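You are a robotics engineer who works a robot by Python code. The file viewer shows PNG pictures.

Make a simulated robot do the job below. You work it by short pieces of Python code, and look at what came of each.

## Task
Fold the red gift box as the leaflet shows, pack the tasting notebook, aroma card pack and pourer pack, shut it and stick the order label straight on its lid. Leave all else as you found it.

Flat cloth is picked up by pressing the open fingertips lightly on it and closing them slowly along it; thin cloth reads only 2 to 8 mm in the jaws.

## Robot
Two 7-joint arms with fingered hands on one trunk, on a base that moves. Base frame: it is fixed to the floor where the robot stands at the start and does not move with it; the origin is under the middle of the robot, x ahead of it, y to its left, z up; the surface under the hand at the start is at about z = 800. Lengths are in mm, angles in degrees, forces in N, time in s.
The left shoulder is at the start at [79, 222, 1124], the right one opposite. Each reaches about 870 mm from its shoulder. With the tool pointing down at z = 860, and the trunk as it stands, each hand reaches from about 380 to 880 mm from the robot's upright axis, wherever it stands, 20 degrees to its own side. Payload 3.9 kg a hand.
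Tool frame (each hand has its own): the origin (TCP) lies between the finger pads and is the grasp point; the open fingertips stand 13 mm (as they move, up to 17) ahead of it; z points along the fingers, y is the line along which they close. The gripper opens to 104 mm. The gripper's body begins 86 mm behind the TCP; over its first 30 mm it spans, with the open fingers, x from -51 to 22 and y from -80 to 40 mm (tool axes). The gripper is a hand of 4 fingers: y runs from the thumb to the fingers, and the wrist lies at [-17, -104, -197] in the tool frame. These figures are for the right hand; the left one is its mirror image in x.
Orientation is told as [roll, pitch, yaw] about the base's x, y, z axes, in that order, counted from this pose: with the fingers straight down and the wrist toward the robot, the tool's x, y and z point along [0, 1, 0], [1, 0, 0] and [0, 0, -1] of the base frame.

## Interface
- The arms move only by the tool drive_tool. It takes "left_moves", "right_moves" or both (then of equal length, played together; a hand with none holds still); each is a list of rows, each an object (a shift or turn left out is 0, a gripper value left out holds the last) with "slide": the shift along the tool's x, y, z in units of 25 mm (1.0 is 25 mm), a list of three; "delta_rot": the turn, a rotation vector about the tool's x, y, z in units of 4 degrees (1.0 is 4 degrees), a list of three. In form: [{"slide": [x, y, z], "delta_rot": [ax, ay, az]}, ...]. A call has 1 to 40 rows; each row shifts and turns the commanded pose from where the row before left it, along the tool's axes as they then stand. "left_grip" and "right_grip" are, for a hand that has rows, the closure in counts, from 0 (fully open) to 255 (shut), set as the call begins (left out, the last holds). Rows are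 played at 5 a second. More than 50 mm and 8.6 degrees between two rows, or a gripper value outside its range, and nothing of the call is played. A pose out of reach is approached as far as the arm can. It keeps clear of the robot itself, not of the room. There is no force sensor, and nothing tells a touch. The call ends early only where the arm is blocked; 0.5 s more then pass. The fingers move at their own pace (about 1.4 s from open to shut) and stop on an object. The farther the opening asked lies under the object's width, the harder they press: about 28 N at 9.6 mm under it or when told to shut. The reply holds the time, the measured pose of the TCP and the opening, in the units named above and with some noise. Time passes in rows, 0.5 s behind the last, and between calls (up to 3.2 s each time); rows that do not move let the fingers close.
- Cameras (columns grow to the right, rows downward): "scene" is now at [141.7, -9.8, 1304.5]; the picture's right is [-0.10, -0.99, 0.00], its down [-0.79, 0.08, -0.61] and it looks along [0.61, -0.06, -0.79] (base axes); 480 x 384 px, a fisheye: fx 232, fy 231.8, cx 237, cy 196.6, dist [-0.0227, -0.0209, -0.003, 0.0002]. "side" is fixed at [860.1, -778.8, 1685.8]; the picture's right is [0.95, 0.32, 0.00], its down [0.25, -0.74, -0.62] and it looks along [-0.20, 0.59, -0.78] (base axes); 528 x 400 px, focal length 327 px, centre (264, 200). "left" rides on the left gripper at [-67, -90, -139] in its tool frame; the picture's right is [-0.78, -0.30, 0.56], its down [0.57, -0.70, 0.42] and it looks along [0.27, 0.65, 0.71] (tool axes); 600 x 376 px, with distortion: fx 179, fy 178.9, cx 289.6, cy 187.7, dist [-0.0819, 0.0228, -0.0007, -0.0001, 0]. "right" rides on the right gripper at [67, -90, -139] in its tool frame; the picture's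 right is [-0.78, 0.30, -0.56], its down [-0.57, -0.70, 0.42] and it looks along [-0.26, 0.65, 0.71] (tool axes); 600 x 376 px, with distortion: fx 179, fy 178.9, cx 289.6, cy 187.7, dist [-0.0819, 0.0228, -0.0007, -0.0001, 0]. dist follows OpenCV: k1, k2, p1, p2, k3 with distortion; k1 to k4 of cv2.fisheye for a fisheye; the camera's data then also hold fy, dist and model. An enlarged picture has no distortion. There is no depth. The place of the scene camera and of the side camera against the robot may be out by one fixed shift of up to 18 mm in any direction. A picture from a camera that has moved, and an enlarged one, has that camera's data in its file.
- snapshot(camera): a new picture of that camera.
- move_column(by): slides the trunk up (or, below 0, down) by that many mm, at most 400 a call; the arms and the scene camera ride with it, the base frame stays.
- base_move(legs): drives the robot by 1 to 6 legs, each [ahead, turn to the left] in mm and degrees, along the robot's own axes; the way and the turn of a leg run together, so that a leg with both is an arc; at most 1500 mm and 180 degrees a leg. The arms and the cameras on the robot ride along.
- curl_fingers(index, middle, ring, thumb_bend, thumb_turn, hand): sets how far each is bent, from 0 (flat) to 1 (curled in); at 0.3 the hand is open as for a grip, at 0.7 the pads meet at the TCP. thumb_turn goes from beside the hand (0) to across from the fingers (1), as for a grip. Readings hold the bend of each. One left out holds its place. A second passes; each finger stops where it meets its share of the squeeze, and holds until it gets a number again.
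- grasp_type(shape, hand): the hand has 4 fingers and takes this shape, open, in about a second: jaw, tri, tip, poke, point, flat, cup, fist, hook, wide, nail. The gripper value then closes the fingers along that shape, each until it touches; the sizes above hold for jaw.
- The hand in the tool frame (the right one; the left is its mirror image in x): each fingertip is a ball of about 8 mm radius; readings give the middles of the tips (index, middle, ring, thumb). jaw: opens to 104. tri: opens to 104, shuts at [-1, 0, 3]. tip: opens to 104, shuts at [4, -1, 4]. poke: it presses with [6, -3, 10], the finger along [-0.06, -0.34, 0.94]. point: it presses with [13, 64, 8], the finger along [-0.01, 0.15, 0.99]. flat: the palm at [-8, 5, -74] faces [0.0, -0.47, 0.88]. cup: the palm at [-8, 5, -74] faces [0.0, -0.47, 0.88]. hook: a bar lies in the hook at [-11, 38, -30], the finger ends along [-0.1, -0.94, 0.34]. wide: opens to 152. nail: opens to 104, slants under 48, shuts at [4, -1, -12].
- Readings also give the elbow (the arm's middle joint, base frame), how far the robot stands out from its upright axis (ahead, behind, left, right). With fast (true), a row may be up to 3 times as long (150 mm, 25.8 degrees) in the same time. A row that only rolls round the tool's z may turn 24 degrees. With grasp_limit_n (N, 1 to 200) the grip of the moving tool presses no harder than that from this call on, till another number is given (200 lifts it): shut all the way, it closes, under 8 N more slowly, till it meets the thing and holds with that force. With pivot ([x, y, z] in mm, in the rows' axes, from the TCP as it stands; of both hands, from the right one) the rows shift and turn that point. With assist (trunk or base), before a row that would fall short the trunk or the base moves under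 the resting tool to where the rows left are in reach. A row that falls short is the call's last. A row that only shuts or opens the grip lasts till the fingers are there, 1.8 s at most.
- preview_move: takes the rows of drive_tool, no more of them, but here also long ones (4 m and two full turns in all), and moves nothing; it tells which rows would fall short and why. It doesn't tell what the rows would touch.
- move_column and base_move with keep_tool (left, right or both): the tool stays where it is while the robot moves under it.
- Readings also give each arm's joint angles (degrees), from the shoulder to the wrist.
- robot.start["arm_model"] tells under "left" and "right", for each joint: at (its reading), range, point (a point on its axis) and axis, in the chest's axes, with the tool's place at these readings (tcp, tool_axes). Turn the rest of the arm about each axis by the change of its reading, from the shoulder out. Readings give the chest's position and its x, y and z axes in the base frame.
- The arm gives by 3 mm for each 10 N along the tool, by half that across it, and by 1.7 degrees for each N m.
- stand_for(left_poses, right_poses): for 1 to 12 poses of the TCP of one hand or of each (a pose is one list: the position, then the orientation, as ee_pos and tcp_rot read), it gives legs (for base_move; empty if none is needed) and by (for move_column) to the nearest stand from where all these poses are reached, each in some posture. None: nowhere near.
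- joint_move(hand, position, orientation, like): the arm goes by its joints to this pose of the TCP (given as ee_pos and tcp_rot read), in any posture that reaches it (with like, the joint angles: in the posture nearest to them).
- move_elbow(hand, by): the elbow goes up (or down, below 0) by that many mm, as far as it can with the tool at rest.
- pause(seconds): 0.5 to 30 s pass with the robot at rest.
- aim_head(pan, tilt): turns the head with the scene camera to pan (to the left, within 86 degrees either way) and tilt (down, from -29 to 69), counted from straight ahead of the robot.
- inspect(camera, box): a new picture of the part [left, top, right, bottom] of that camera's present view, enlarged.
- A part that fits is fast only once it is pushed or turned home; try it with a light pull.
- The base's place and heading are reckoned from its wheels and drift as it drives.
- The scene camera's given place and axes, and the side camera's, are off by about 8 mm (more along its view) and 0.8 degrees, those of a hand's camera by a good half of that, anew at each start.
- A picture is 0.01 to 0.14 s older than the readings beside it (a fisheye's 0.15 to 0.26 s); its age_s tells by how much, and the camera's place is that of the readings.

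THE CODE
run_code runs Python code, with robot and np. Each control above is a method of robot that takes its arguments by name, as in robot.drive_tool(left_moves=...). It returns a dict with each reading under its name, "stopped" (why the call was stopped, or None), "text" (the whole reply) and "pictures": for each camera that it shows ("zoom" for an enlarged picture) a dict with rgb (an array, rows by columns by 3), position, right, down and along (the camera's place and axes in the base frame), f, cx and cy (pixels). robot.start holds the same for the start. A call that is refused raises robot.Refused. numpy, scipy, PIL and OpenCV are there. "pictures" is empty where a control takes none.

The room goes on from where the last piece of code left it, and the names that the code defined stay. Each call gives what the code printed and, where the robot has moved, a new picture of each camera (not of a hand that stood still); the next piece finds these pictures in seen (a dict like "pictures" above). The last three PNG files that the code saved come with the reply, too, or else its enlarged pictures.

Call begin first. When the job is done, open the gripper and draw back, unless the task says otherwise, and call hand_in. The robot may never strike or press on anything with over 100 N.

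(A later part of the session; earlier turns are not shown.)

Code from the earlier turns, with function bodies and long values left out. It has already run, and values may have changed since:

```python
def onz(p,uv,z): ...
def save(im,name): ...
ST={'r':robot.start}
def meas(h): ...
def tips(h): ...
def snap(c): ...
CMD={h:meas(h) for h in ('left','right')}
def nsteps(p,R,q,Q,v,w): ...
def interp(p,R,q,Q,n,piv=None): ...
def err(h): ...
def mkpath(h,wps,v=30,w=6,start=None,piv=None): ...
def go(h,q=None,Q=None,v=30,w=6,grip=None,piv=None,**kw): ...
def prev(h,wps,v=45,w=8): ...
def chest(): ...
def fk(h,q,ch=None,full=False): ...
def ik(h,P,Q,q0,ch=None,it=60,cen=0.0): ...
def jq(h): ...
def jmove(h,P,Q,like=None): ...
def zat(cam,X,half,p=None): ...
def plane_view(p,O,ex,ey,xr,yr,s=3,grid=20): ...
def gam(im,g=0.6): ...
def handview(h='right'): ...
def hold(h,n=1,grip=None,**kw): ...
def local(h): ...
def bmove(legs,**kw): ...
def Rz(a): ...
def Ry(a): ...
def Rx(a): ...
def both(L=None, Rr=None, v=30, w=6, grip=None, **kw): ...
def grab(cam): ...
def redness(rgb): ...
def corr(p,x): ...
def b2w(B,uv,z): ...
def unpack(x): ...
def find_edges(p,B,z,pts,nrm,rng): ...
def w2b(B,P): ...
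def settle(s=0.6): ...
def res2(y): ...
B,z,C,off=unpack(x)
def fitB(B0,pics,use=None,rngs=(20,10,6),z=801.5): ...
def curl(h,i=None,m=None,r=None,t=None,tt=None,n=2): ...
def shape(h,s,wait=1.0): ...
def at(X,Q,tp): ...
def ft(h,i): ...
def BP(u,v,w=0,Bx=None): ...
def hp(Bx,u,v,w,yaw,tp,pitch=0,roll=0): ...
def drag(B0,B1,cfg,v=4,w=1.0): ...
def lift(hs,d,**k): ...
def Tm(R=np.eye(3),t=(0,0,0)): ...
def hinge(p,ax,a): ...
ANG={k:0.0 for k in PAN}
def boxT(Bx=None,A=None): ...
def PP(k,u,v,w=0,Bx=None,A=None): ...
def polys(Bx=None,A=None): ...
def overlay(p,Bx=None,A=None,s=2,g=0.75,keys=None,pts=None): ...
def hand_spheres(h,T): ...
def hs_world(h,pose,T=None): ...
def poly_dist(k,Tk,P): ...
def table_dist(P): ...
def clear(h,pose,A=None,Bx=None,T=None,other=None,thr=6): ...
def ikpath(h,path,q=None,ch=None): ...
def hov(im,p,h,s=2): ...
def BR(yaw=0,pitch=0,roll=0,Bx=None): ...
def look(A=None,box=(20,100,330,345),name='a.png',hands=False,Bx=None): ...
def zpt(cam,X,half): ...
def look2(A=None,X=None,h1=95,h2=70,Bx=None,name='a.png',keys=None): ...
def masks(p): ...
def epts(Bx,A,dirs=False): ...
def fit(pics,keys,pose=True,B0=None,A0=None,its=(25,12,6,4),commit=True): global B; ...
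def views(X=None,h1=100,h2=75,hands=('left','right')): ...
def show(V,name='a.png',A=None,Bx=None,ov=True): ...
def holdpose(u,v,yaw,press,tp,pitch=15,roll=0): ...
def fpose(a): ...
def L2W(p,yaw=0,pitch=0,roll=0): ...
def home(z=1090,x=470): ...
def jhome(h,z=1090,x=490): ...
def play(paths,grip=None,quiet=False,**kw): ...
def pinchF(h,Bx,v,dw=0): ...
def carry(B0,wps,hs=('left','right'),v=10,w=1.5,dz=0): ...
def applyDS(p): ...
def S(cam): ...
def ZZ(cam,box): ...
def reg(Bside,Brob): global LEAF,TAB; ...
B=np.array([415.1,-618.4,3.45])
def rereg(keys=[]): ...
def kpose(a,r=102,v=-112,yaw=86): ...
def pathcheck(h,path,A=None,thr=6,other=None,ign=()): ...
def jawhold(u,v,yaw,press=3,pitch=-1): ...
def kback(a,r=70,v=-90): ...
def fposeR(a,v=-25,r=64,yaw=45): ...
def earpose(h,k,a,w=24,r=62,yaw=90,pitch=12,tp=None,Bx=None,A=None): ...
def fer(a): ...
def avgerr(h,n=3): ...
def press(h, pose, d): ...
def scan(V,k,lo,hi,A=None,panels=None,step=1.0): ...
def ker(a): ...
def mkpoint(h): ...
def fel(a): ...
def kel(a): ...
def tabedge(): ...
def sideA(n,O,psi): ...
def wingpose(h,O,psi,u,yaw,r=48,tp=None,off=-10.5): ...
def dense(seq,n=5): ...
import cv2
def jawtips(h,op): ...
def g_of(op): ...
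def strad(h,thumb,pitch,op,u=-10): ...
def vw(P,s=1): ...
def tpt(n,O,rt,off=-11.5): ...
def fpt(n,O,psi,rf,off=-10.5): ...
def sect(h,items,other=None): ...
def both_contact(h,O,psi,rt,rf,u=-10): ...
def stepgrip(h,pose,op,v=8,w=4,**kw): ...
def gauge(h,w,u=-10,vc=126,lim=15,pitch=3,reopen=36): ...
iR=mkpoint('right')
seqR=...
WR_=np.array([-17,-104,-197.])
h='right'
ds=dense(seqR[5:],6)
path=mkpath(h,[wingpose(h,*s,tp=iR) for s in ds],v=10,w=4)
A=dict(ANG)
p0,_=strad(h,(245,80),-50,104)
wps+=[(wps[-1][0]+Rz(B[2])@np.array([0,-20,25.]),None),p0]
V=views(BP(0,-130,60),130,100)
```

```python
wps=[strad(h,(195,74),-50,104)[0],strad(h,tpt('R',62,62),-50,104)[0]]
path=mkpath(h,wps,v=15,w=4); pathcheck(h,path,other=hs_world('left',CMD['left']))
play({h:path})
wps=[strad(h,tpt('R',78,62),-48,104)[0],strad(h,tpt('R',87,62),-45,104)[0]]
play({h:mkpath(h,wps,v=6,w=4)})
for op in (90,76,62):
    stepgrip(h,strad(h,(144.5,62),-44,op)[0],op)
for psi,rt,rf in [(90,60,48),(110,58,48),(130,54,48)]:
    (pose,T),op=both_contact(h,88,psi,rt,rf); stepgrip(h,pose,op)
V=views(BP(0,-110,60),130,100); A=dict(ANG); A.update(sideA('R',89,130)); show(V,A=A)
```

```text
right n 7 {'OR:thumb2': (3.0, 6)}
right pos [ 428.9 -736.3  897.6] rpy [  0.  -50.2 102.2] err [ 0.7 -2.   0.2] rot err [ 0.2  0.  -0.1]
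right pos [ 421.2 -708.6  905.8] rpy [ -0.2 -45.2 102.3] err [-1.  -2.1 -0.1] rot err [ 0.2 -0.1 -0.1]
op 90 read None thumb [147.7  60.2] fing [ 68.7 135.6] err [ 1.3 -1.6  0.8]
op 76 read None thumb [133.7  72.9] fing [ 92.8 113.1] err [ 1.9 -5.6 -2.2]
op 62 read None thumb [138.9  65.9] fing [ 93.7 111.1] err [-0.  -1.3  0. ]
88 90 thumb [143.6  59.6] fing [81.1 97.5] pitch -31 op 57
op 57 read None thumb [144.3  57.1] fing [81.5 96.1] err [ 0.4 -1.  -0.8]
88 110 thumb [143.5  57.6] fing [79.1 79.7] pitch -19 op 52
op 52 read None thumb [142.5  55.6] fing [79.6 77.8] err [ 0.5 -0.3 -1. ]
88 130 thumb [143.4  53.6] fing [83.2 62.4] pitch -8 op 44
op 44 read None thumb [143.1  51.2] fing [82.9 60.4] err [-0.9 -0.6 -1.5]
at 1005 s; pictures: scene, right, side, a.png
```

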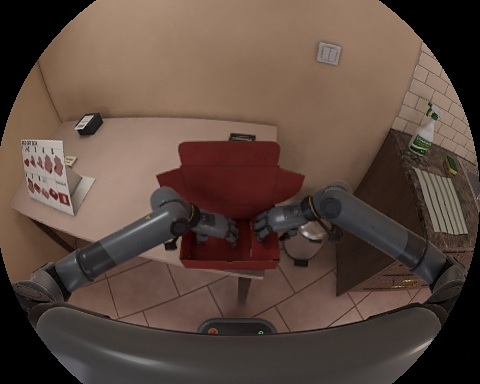

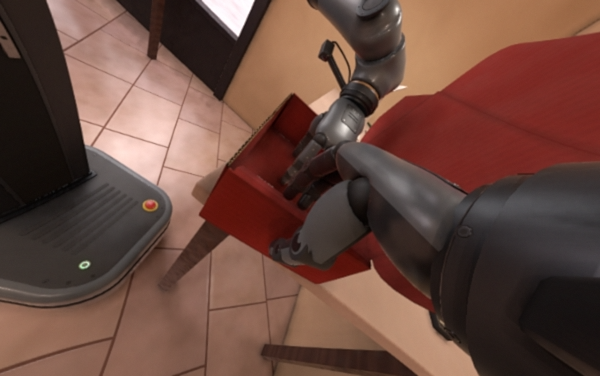

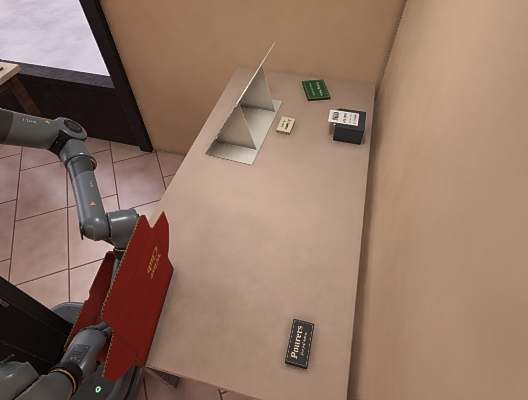

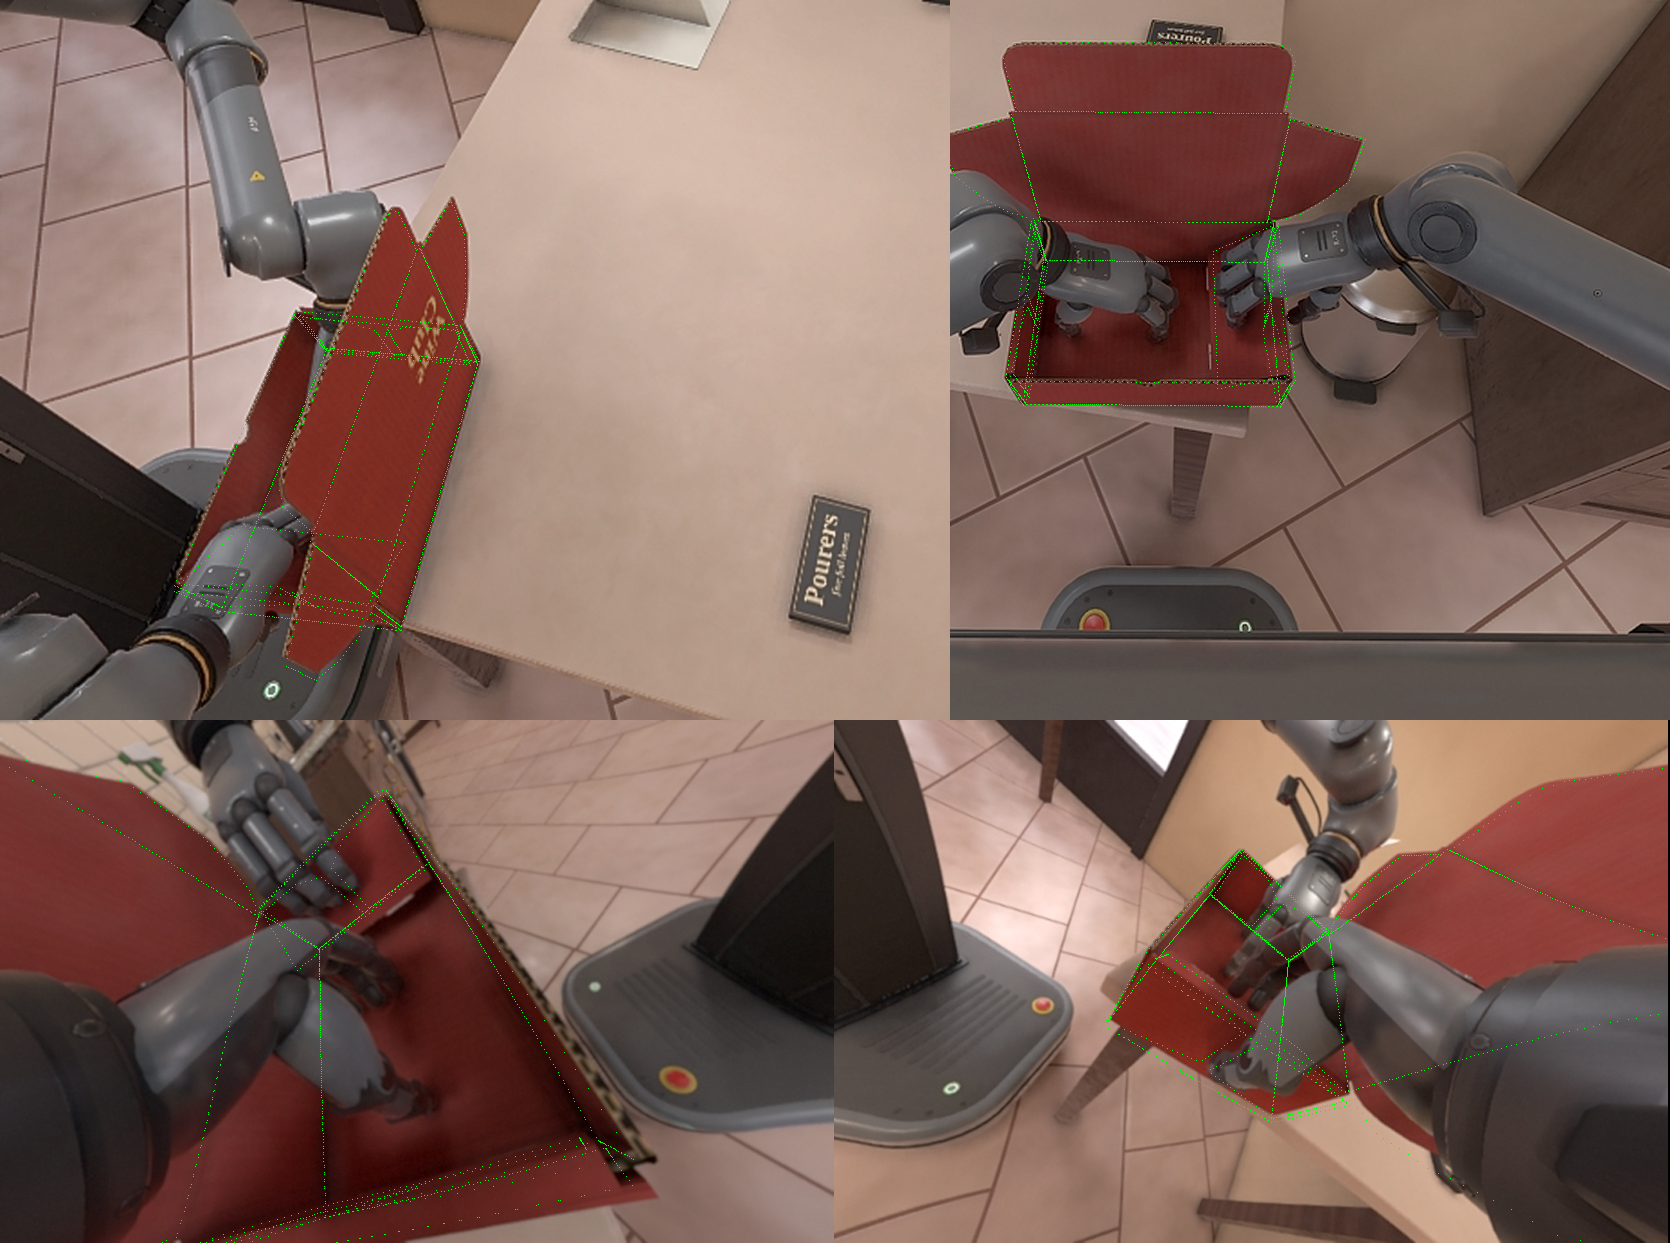

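```python
B[:2]=BP(0.5,2.3)[:2]
for psi,rt,rf in [(142,52,47),(153,50,46),(163,46,45)]:
    (pose,T),op=both_contact(h,88,psi,rt,rf); stepgrip(h,pose,op,grasp_limit_n=20)
hold(h,2,grip=g_of(30))
go(h,BP(-10,-120,19),BR(90,3),v=6,quiet=True); print(vw(tips(h),-1))
go(h,BP(-10,-124,18),BR(90,3),v=3,quiet=True); 
hold(h,4,grip=255,grasp_limit_n=15); settle(1.2); T=np.array(ST['r'][h+'_fingertips']); print(vw(tips(h),-1),T[:3,1]-T[3,1],ST['r'][h+'_gripper_width'])
V=views(BP(0,-110,40),100,45); show(V,ov=False)
```

```text
88 142 thumb [143.3  51.6] fing [89.  53.8] pitch -2 op 38
op 38 read None thumb [138.9  50.9] fing [89.6 52.3] err [-0.1 -0.2 -1.2]
88 153 thumb [143.2  49.6] fing [95.6 47.4] pitch 3 op 31
op 31 read None thumb [143.   47.5] fing [95.6 46.1] err [ 0.2 -0.4 -1.1]
88 163 thumb [143.1  45.6] fing [102.3  42.9] pitch 4 op 24
op 24 read None thumb [137.7  44.6] fing [101.9  42.7] err [-0.7 -0.5 -0. ]
[[ 95.5  16.3]
 [ 93.9  15.7]
 [ 94.7  19.9]
 [137.7  20.7]]
[[ 96.4  16.5]
 [ 95.8  17.7]
 [ 95.8  19.6]
 [135.7  19.8]] [39.5 40.  39.9] 28.9
at 1016 s; pictures: scene, right, side, a.png
```

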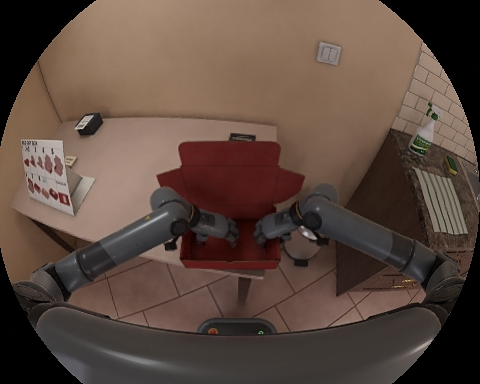

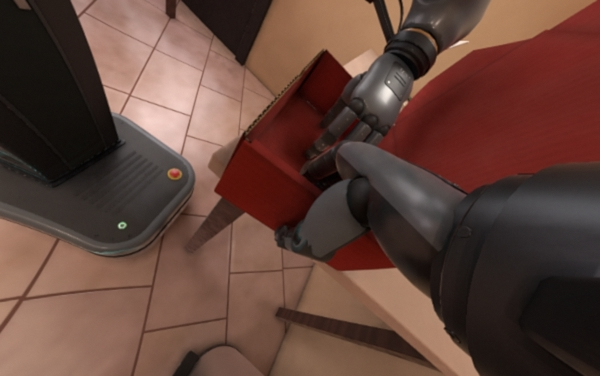

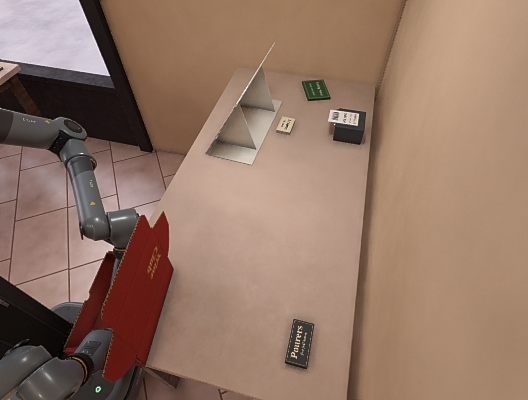

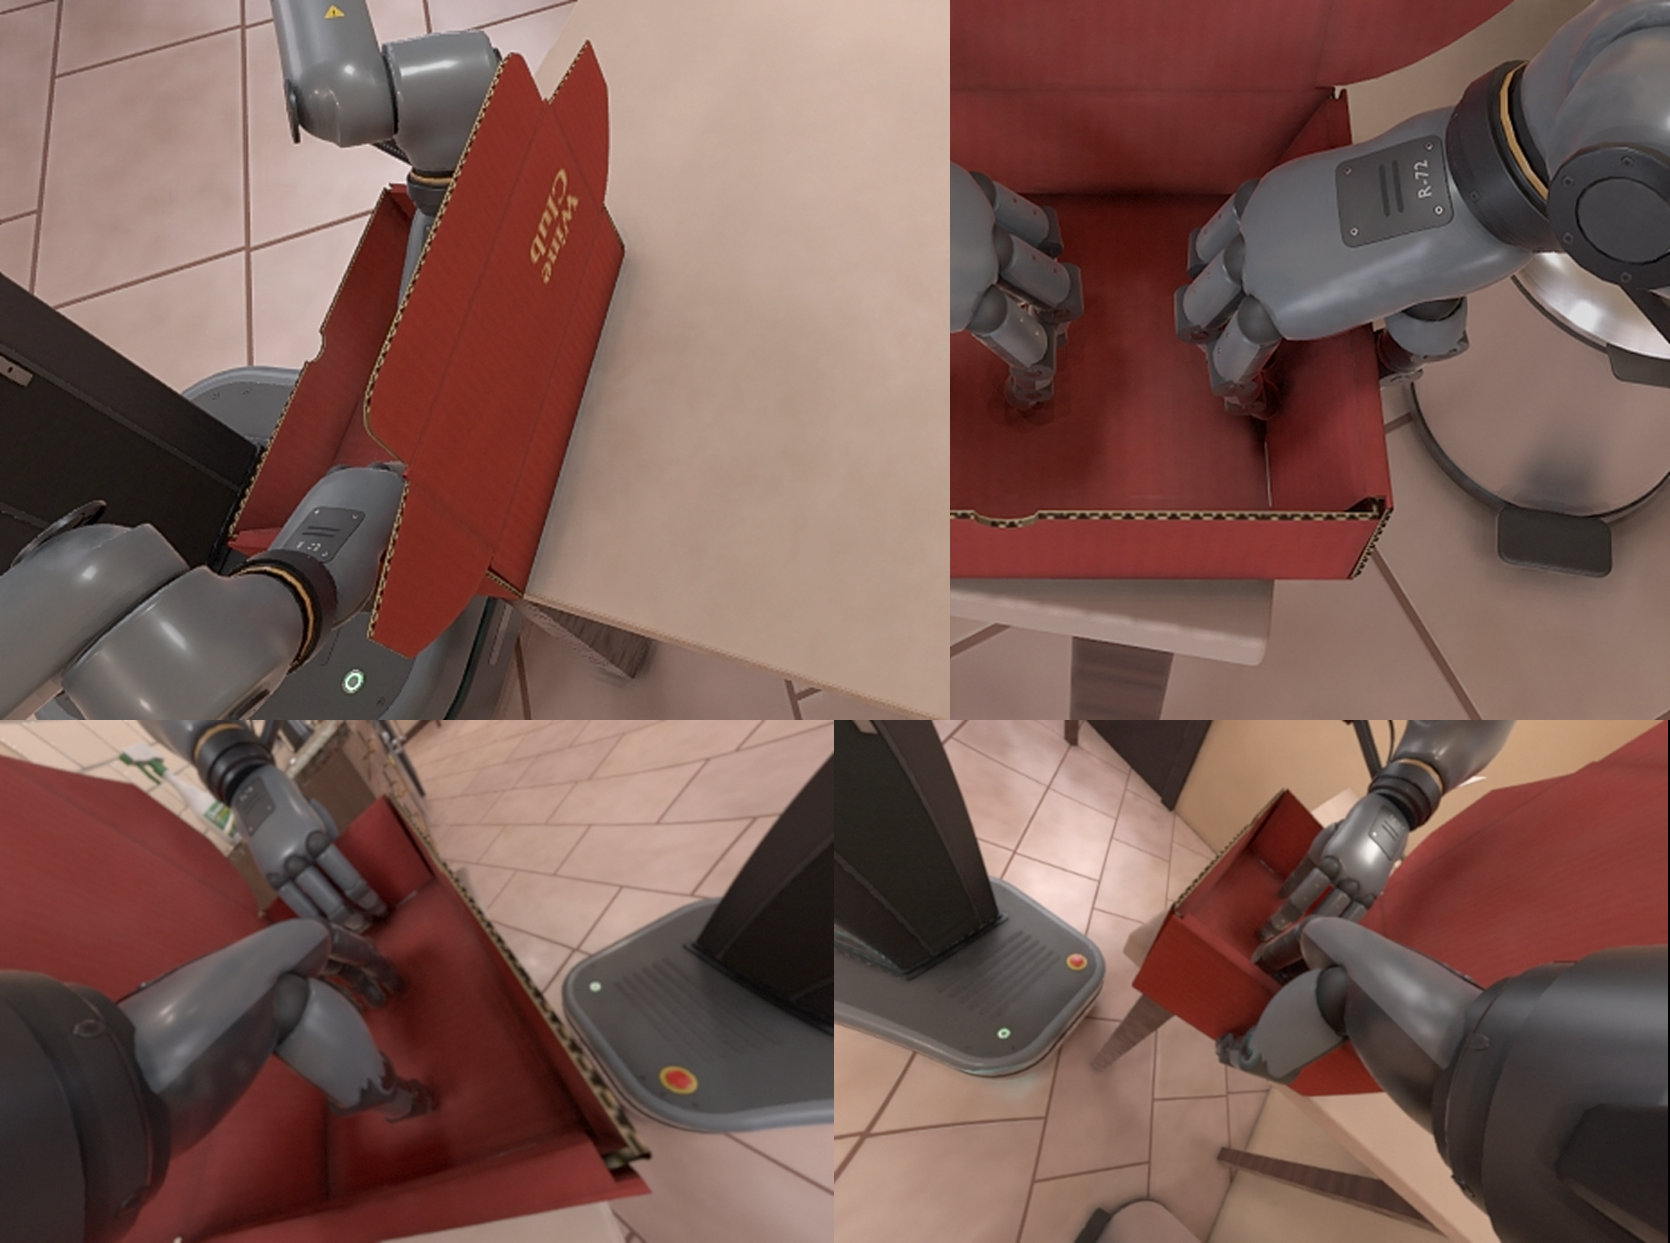

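```python
def rep(h):
    T=np.array(ST['r'][h+'_fingertips']); t=vw(tips(h),1 if h=='left' else -1); print('fing',t[:3,0],t[:3,1],'thumb',t[3],'dy',T[:3,1]-T[3,1],'width',ST['r'][h+'_gripper_width'],'err',w2b([0,0,B[2]],meas(h)[0]-CMD[h][0]))
hold(h,3,grip=255,grasp_limit_n=28); settle(1.0); rep(h)
hold(h,2,grip=g_of(32)); rep(h)
hold(h,4,grip=255,grasp_limit_n=28); settle(1.0); rep(h)
```

```text
fing [115.4 114.2 114.6] [14.4 15.2 18.8] thumb [135.3  18.4] dy [20.1 21.3 20.7] width 14.7 err [ 0.6 -4.2]
fing [102.1 102.5 101.9] [12.  11.1 15.4] thumb [150.5  15. ] dy [48.5 48.2 48.6] width 31.9 err [ 0.4 -1.2]
fing [117.  116.4 116.2] [11.8 12.  15.5] thumb [136.4  14.9] dy [19.5 20.1 20.1] width 2.6 err [ 0.3 -0.8]
at 1023 s; pictures: scene, right, side
```

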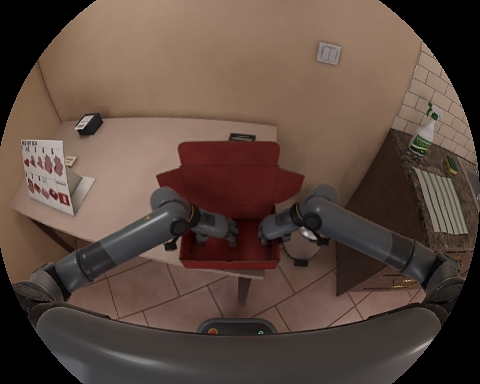

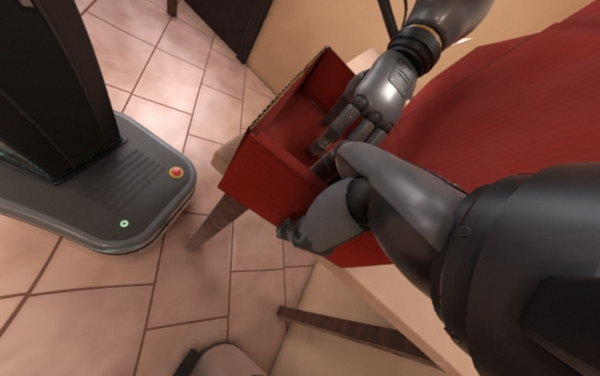

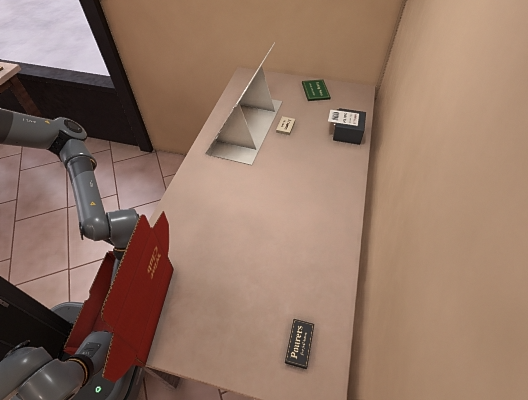

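```python
ANG.update(sideA('R',90,180))
hold(h,3,grip=g_of(36)); go(h,BP(-10,-126,125),BR(90,3),v=15,quiet=True); settle(.5)
zl=zpt('left',BP(-45,-122,3),25); zs2=zpt('scene',BP(-20,-115,30),24)
a=cv2.resize(gam(zl['rgb'],0.6),None,fx=1.6,fy=1.6,interpolation=cv2.INTER_CUBIC); b=cv2.resize(gam(zs2['rgb'],0.55),None,fx=1.6,fy=1.6,interpolation=cv2.INTER_CUBIC)
H=b.shape[0]; a=np.pad(a,((0,H-a.shape[0]),(0,0),(0,0))); save(np.hstack([a,b]),'a.png')
```

```text
at 1028 s; pictures: scene, right, side, a.png
```

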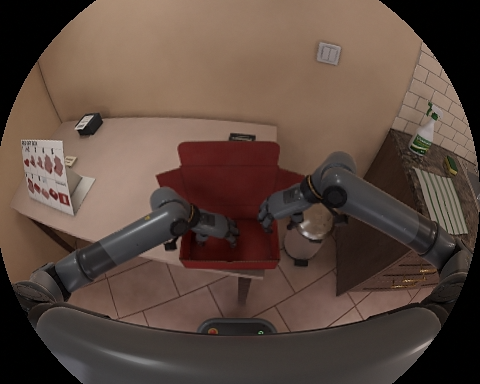

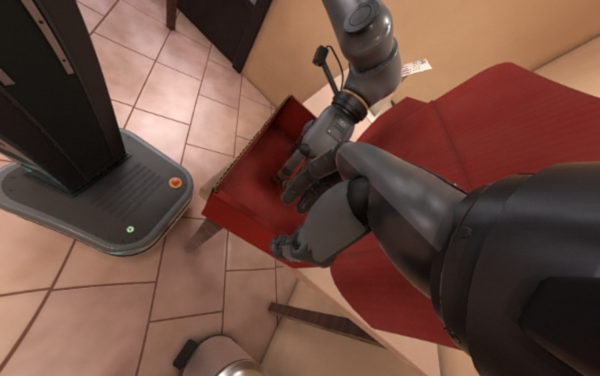

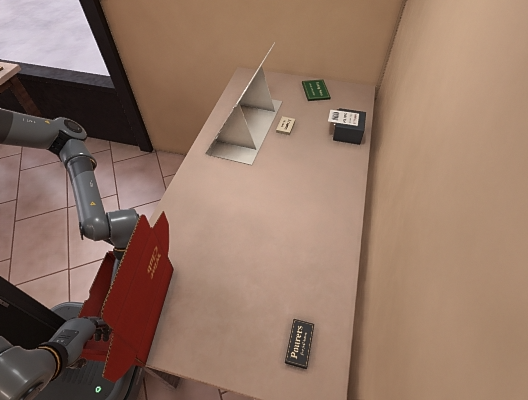

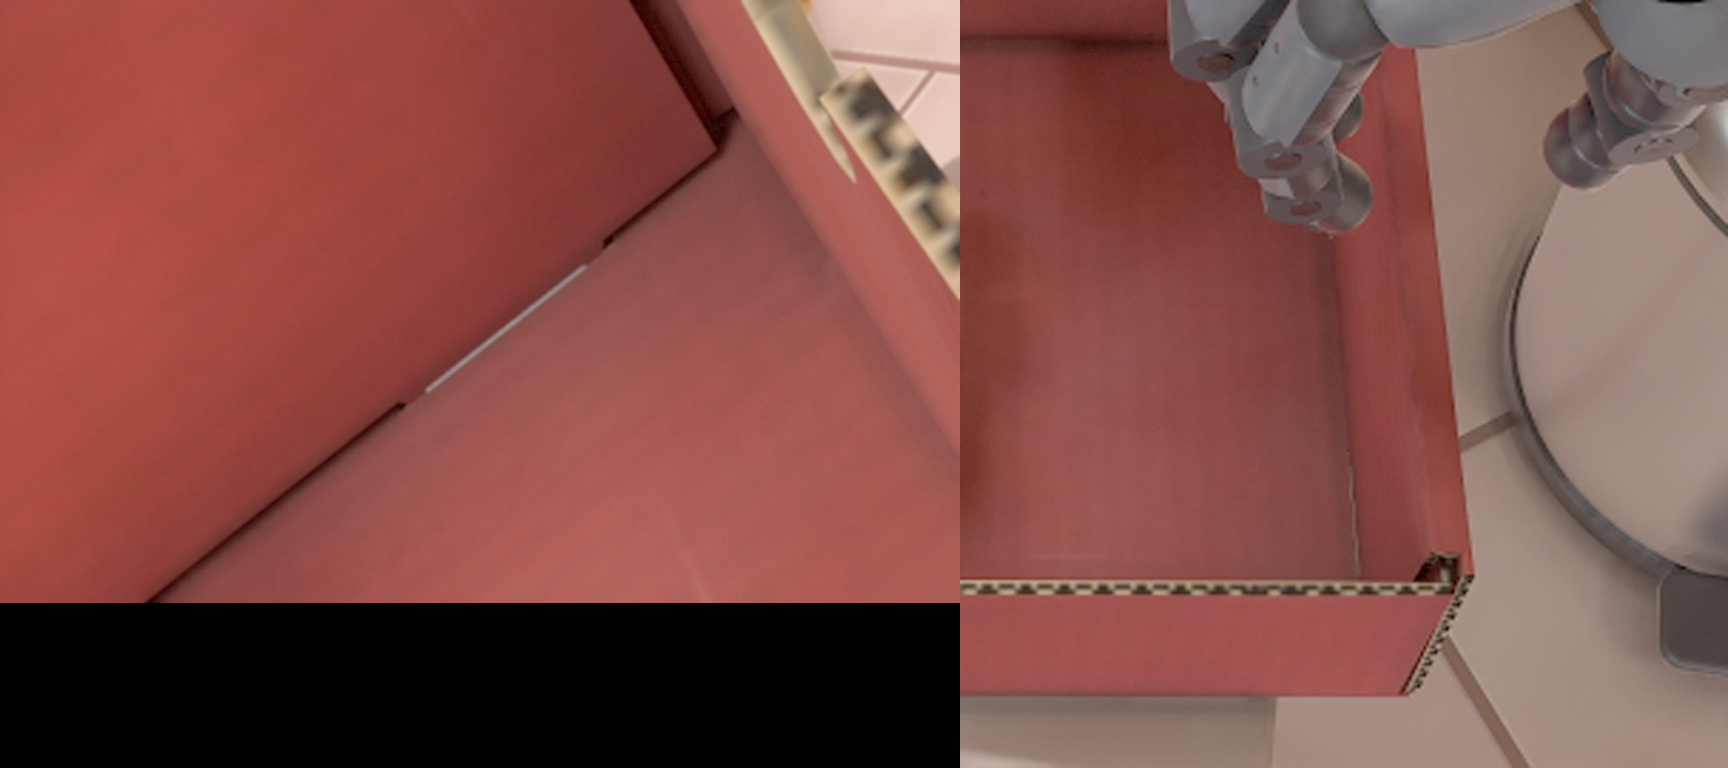

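```python
for px in [(1350-960,450),(1357-960,570),(1408-960,693)]:
    P=onz(zs2,np.array(px)/1.6,801.5); print(px,w2b(B,P))
Q=BR(62,-55)
camt=np.array([67,-90,-139.])
pc=BP(-150,-330,-130); p=at(pc,Q,camt); print(p,p+Q@WR_)
wp=[(BP(-30,-240,130),BR(80,-10)),(BP(-100,-270,40),BR(62,-40)),(p,Q)]
prev(h,wp); path=mkpath(h,wp,v=30,w=6); res=pathcheck(h,path,thr=30)
```

```text
(390, 450) [[ -26.  -122.7]]
(397, 570) [[ -54.6 -122.1]]
(448, 693) [[ -82.5 -131.2]]
[ 443.  -814.5  665.5] [  399.6 -1031.9   693.3]
every row is in reach
right fingertips at the last pose, as now bent (base frame): [[440.0, -796.0, 683.0], [459.0, -801.0, 684.0], [479.0, -810.0, 686.0], [440.0, -827.0, 642.0]]
right n 17 {}
at 1028 s; pictures: scene, side
```

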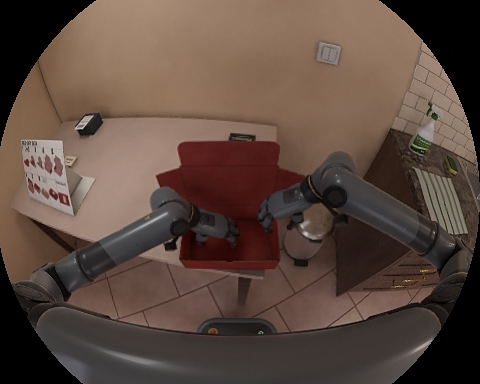

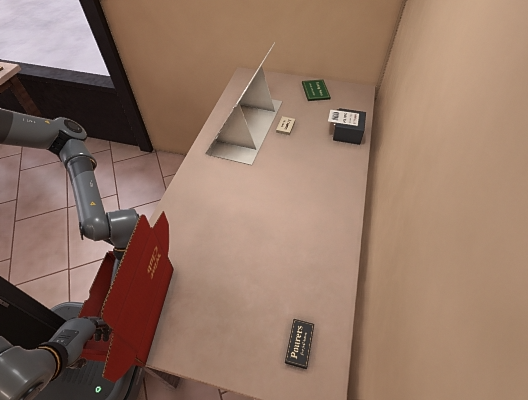

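```python
play({h:path}); settle(.5)
z=zpt('right',BP(-30,-126,-3),35)
save(cv2.resize(gam(z['rgb'],0.55),None,fx=2,fy=2,interpolation=cv2.INTER_CUBIC),'a.png')
```

```text
REPLY: ['right hand out of reach, approached as far as the arm can: row 17 (row 17: the arm is stretched; short by 5.0 mm and 0.0 degrees)']
right cmd was [ 443.  -814.5  665.5] meas [ 442.4 -816.4  668. ] [  14.9   20.1    1.1   19.9  123.6  -90.8 -140.3]
Traceback (most recent call last):
  File "code116", line 1, in <module>
    play({h:path}); settle(.5)
    ~~~~^^^^^^^^^^
  File "code38", line 20, in play
    raise RuntimeError('stopped')
RuntimeError: stopped
at 1032 s; pictures: scene, right, side
```

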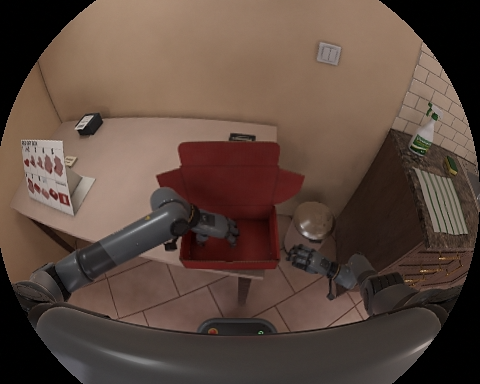

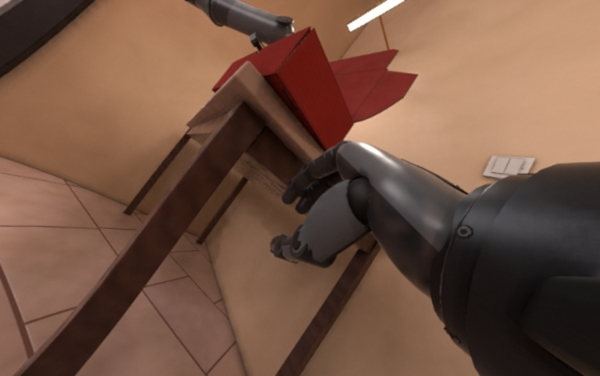

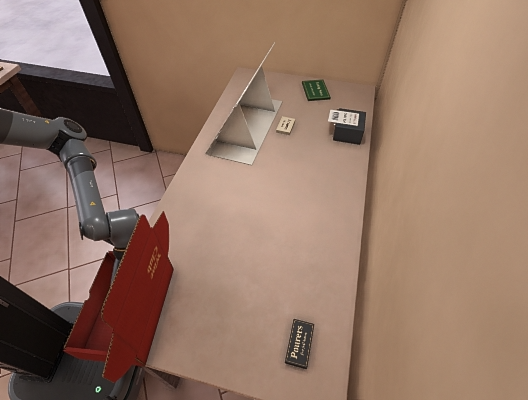

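```python
z=zpt('right',BP(-30,-126,-3),35)
save(cv2.resize(gam(z['rgb'],0.5),None,fx=2,fy=2,interpolation=cv2.INTER_CUBIC),'a.png')
```

```text
at 1032 s; pictures: a.png
```

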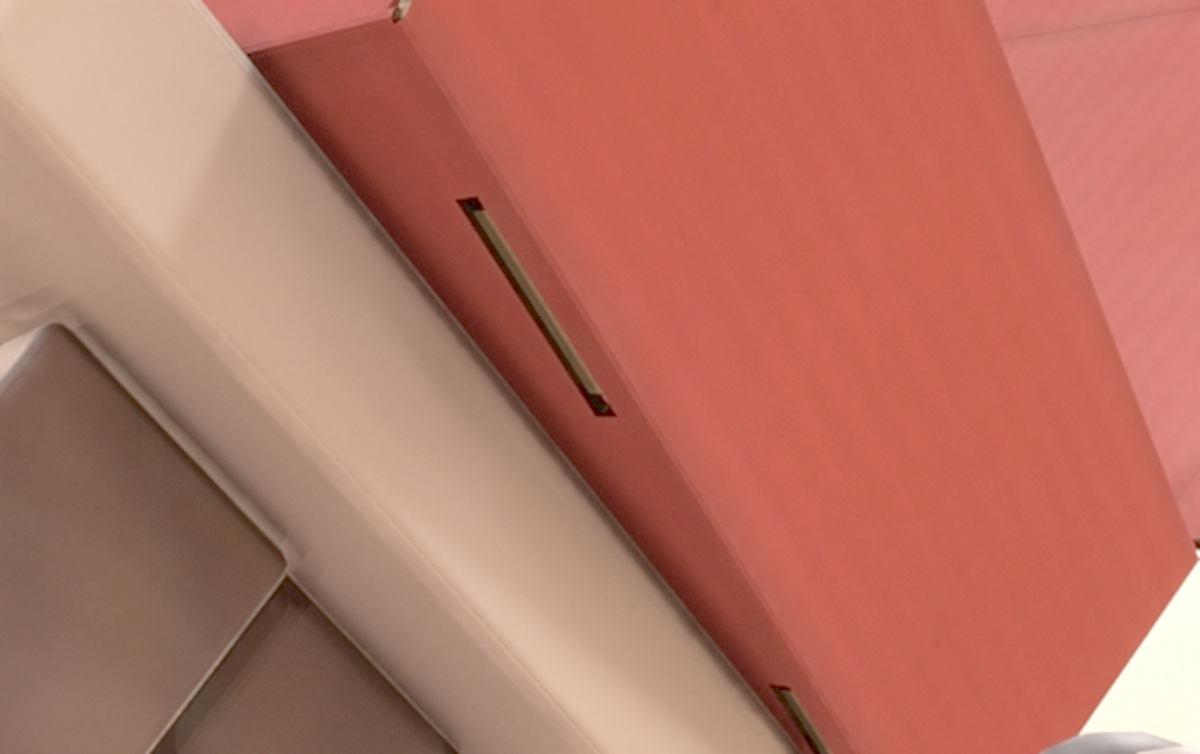

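```python
wp=[(BP(-100,-270,40),BR(62,-40)),(BP(-30,-240,130),BR(80,-10)),(BP(-10,-126,125),BR(90,0))]
play({'right':mkpath('right',wp,v=30,w=6)})
lift(['left'],15,v=5); lift(['left'],105,v=20); hold('left',2,grip=g_of(36))
go('left',BP(-10,126,125),BR(-90,0),v=20)
V=views(BP(0,0,40),130,80)
r=fit(V[:2],['F','K'],commit=True); show(V)
```

```text
right pos [ 427.9 -725.4  926.6] rpy [  0.3   0.2 102.4] err [0.8 1.2 0.1] rot err [-0.3  0.3  0.1]
left pos [ 374.2 -481.   928.1] rpy [ -0.2   0.  -77.4] err [ 0.8 -0.6  1.6] rot err [-0.   0.2  0.3]
B [410.6, -602.6, 12.2] {'F': (88.6, 0.2), 'K': (88.1, 0.1)} n [167, 159] med 0.67
at 1042 s; pictures: scene, right, left, side, a.png
```

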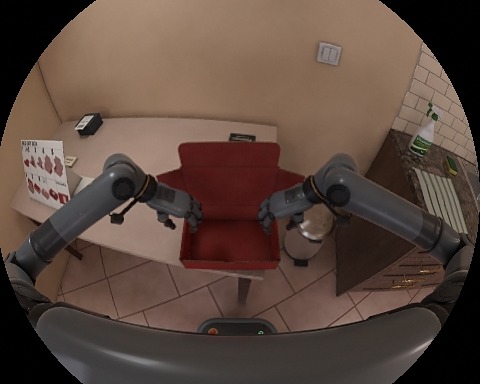

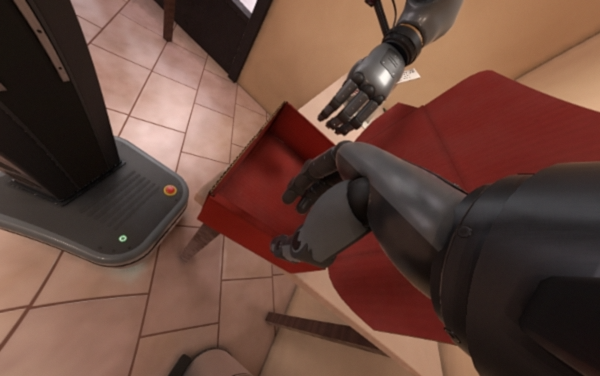

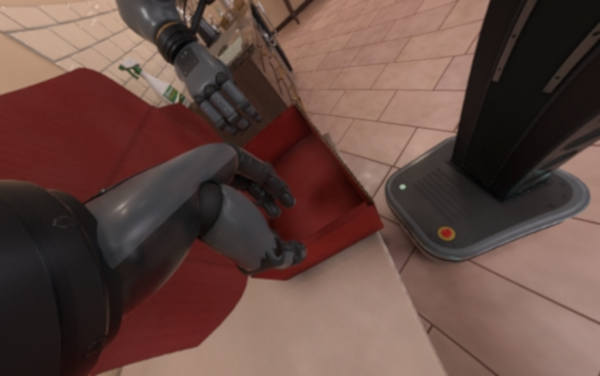

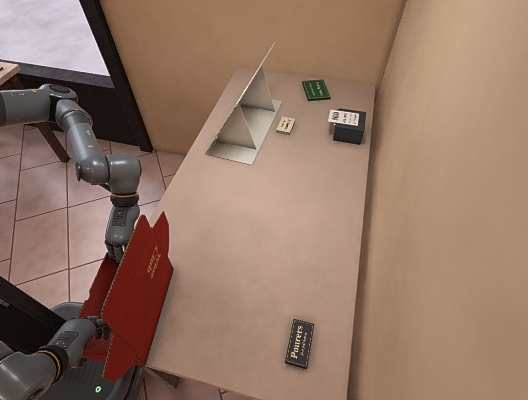

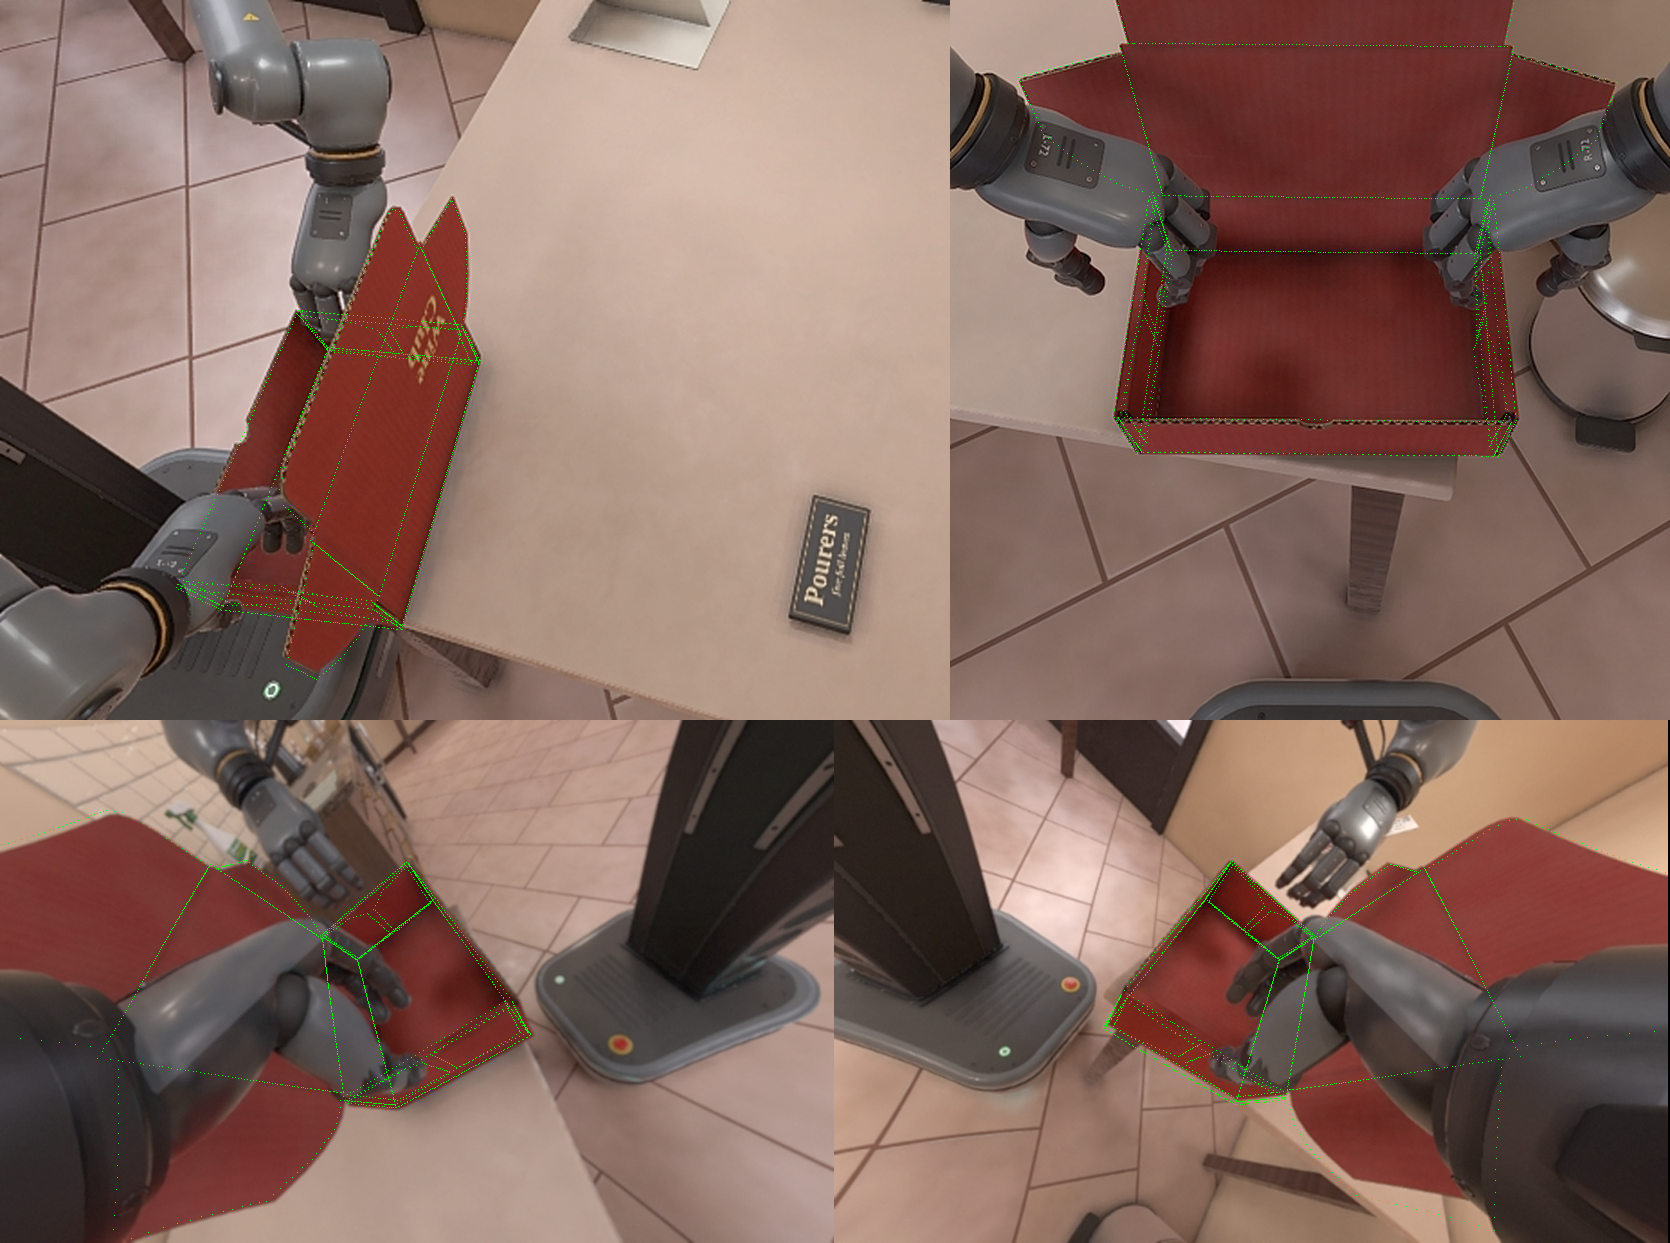

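```python
both((BP(-5,124.5,55),None),(BP(-5,-124.5,55),None),v=12,quiet=True)
play({k:[CMD[k]]*5 for k in ('left','right')},grip={'left':255,'right':255},grasp_limit_n=8,quiet=True); settle(1.0); rep('left'); rep('right')
B1=np.array([460,-490,3.5])
T0=Tm(Rz(B[2]),(B[0],B[1],0)); T1=Tm(Rz(B1[2]),(B1[0],B1[1],0))
for k in ('left','right'):
    M=T1@np.linalg.inv(T0)@Tm(CMD[k][1],CMD[k][0]); prev(k,[(M[:3,3],M[:3,:3])])
```

```text
fing [120.2 119.8 120.9] [51.4 52.  53.8] thumb [142.2  52.3] dy [22.  22.5 21.5] width 5.1 err [0.7 0. ]
fing [115.6 116.1 115.3] [53.  52.1 56.6] thumb [137.3  53.9] dy [21.7 21.1 21.8] width 5.5 err [-0.4 -0.8]
every row is in reach
left fingertips at the last pose, as now bent (base frame): [[442.0, -371.0, 853.0], [460.0, -371.0, 854.0], [479.0, -369.0, 856.0], [447.0, -349.0, 854.0]]
every row is in reach
right fingertips at the last pose, as now bent (base frame): [[454.0, -605.0, 852.0], [473.0, -604.0, 852.0], [492.0, -603.0, 856.0], [463.0, -627.0, 853.0]]
at 1048 s; pictures: scene, right, left, side
```

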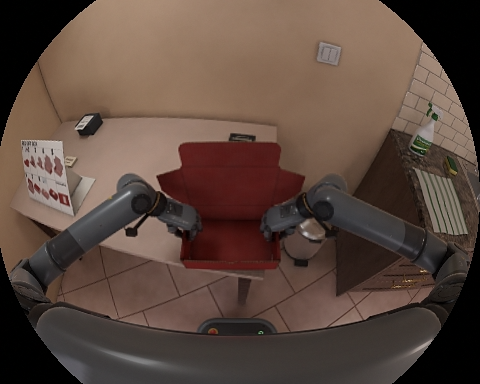

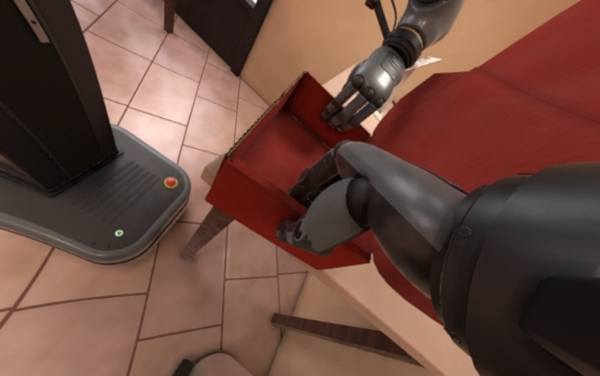

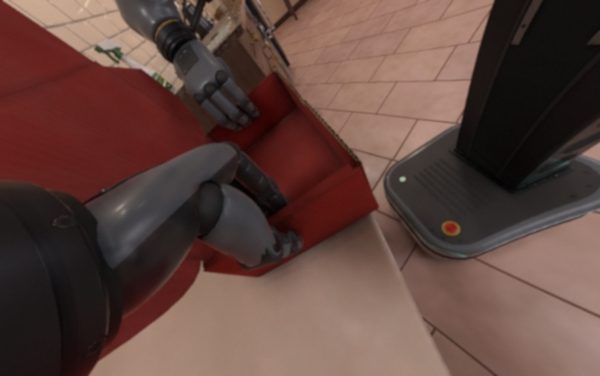

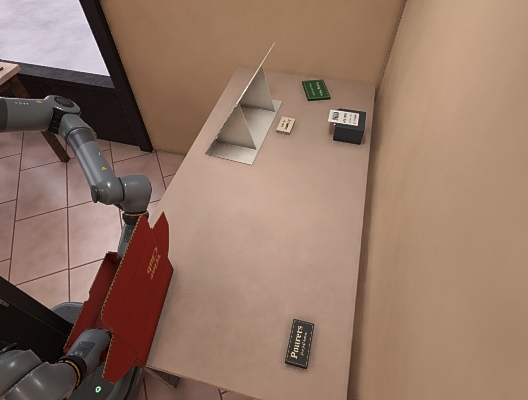

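```python
lift(['left','right'],6,v=3)
carry(B.copy(),[B1],v=8,w=1.0)
lift(['left','right'],-6,v=3); settle(.5)
B[:]=B1
play({k:[CMD[k]]*4 for k in ('left','right')},grip={'left':g_of(36),'right':g_of(36)},quiet=True)
lift(['left','right'],85,v=15)
both((BP(-50,190,200),BR(-70,0)),(BP(-50,-190,200),BR(70,0)),v=25,quiet=True); settle(.5)
V=views(BP(0,0,60),130,80)
r=fit(V[:2],['F','K'],commit=True); show(V)
```

```text
left pos [ 448.4 -367.   862.7] rpy [ -0.1   0.1 -86.1] err [ 1.  -1.   0.2] rot err [0.1 0.1 0.3]
right pos [ 463.1 -614.2  861.5] rpy [ 0.5  0.3 94. ] err [ 0.5  0.4 -1. ] rot err [-0.3  0.5  0.4]
B [461.8, -490.3, 3.4] {'F': (88.7, 0.2), 'K': (88.3, 0.1)} n [270, 123] med 0.75
at 1060 s; pictures: scene, right, left, side, a.png
```

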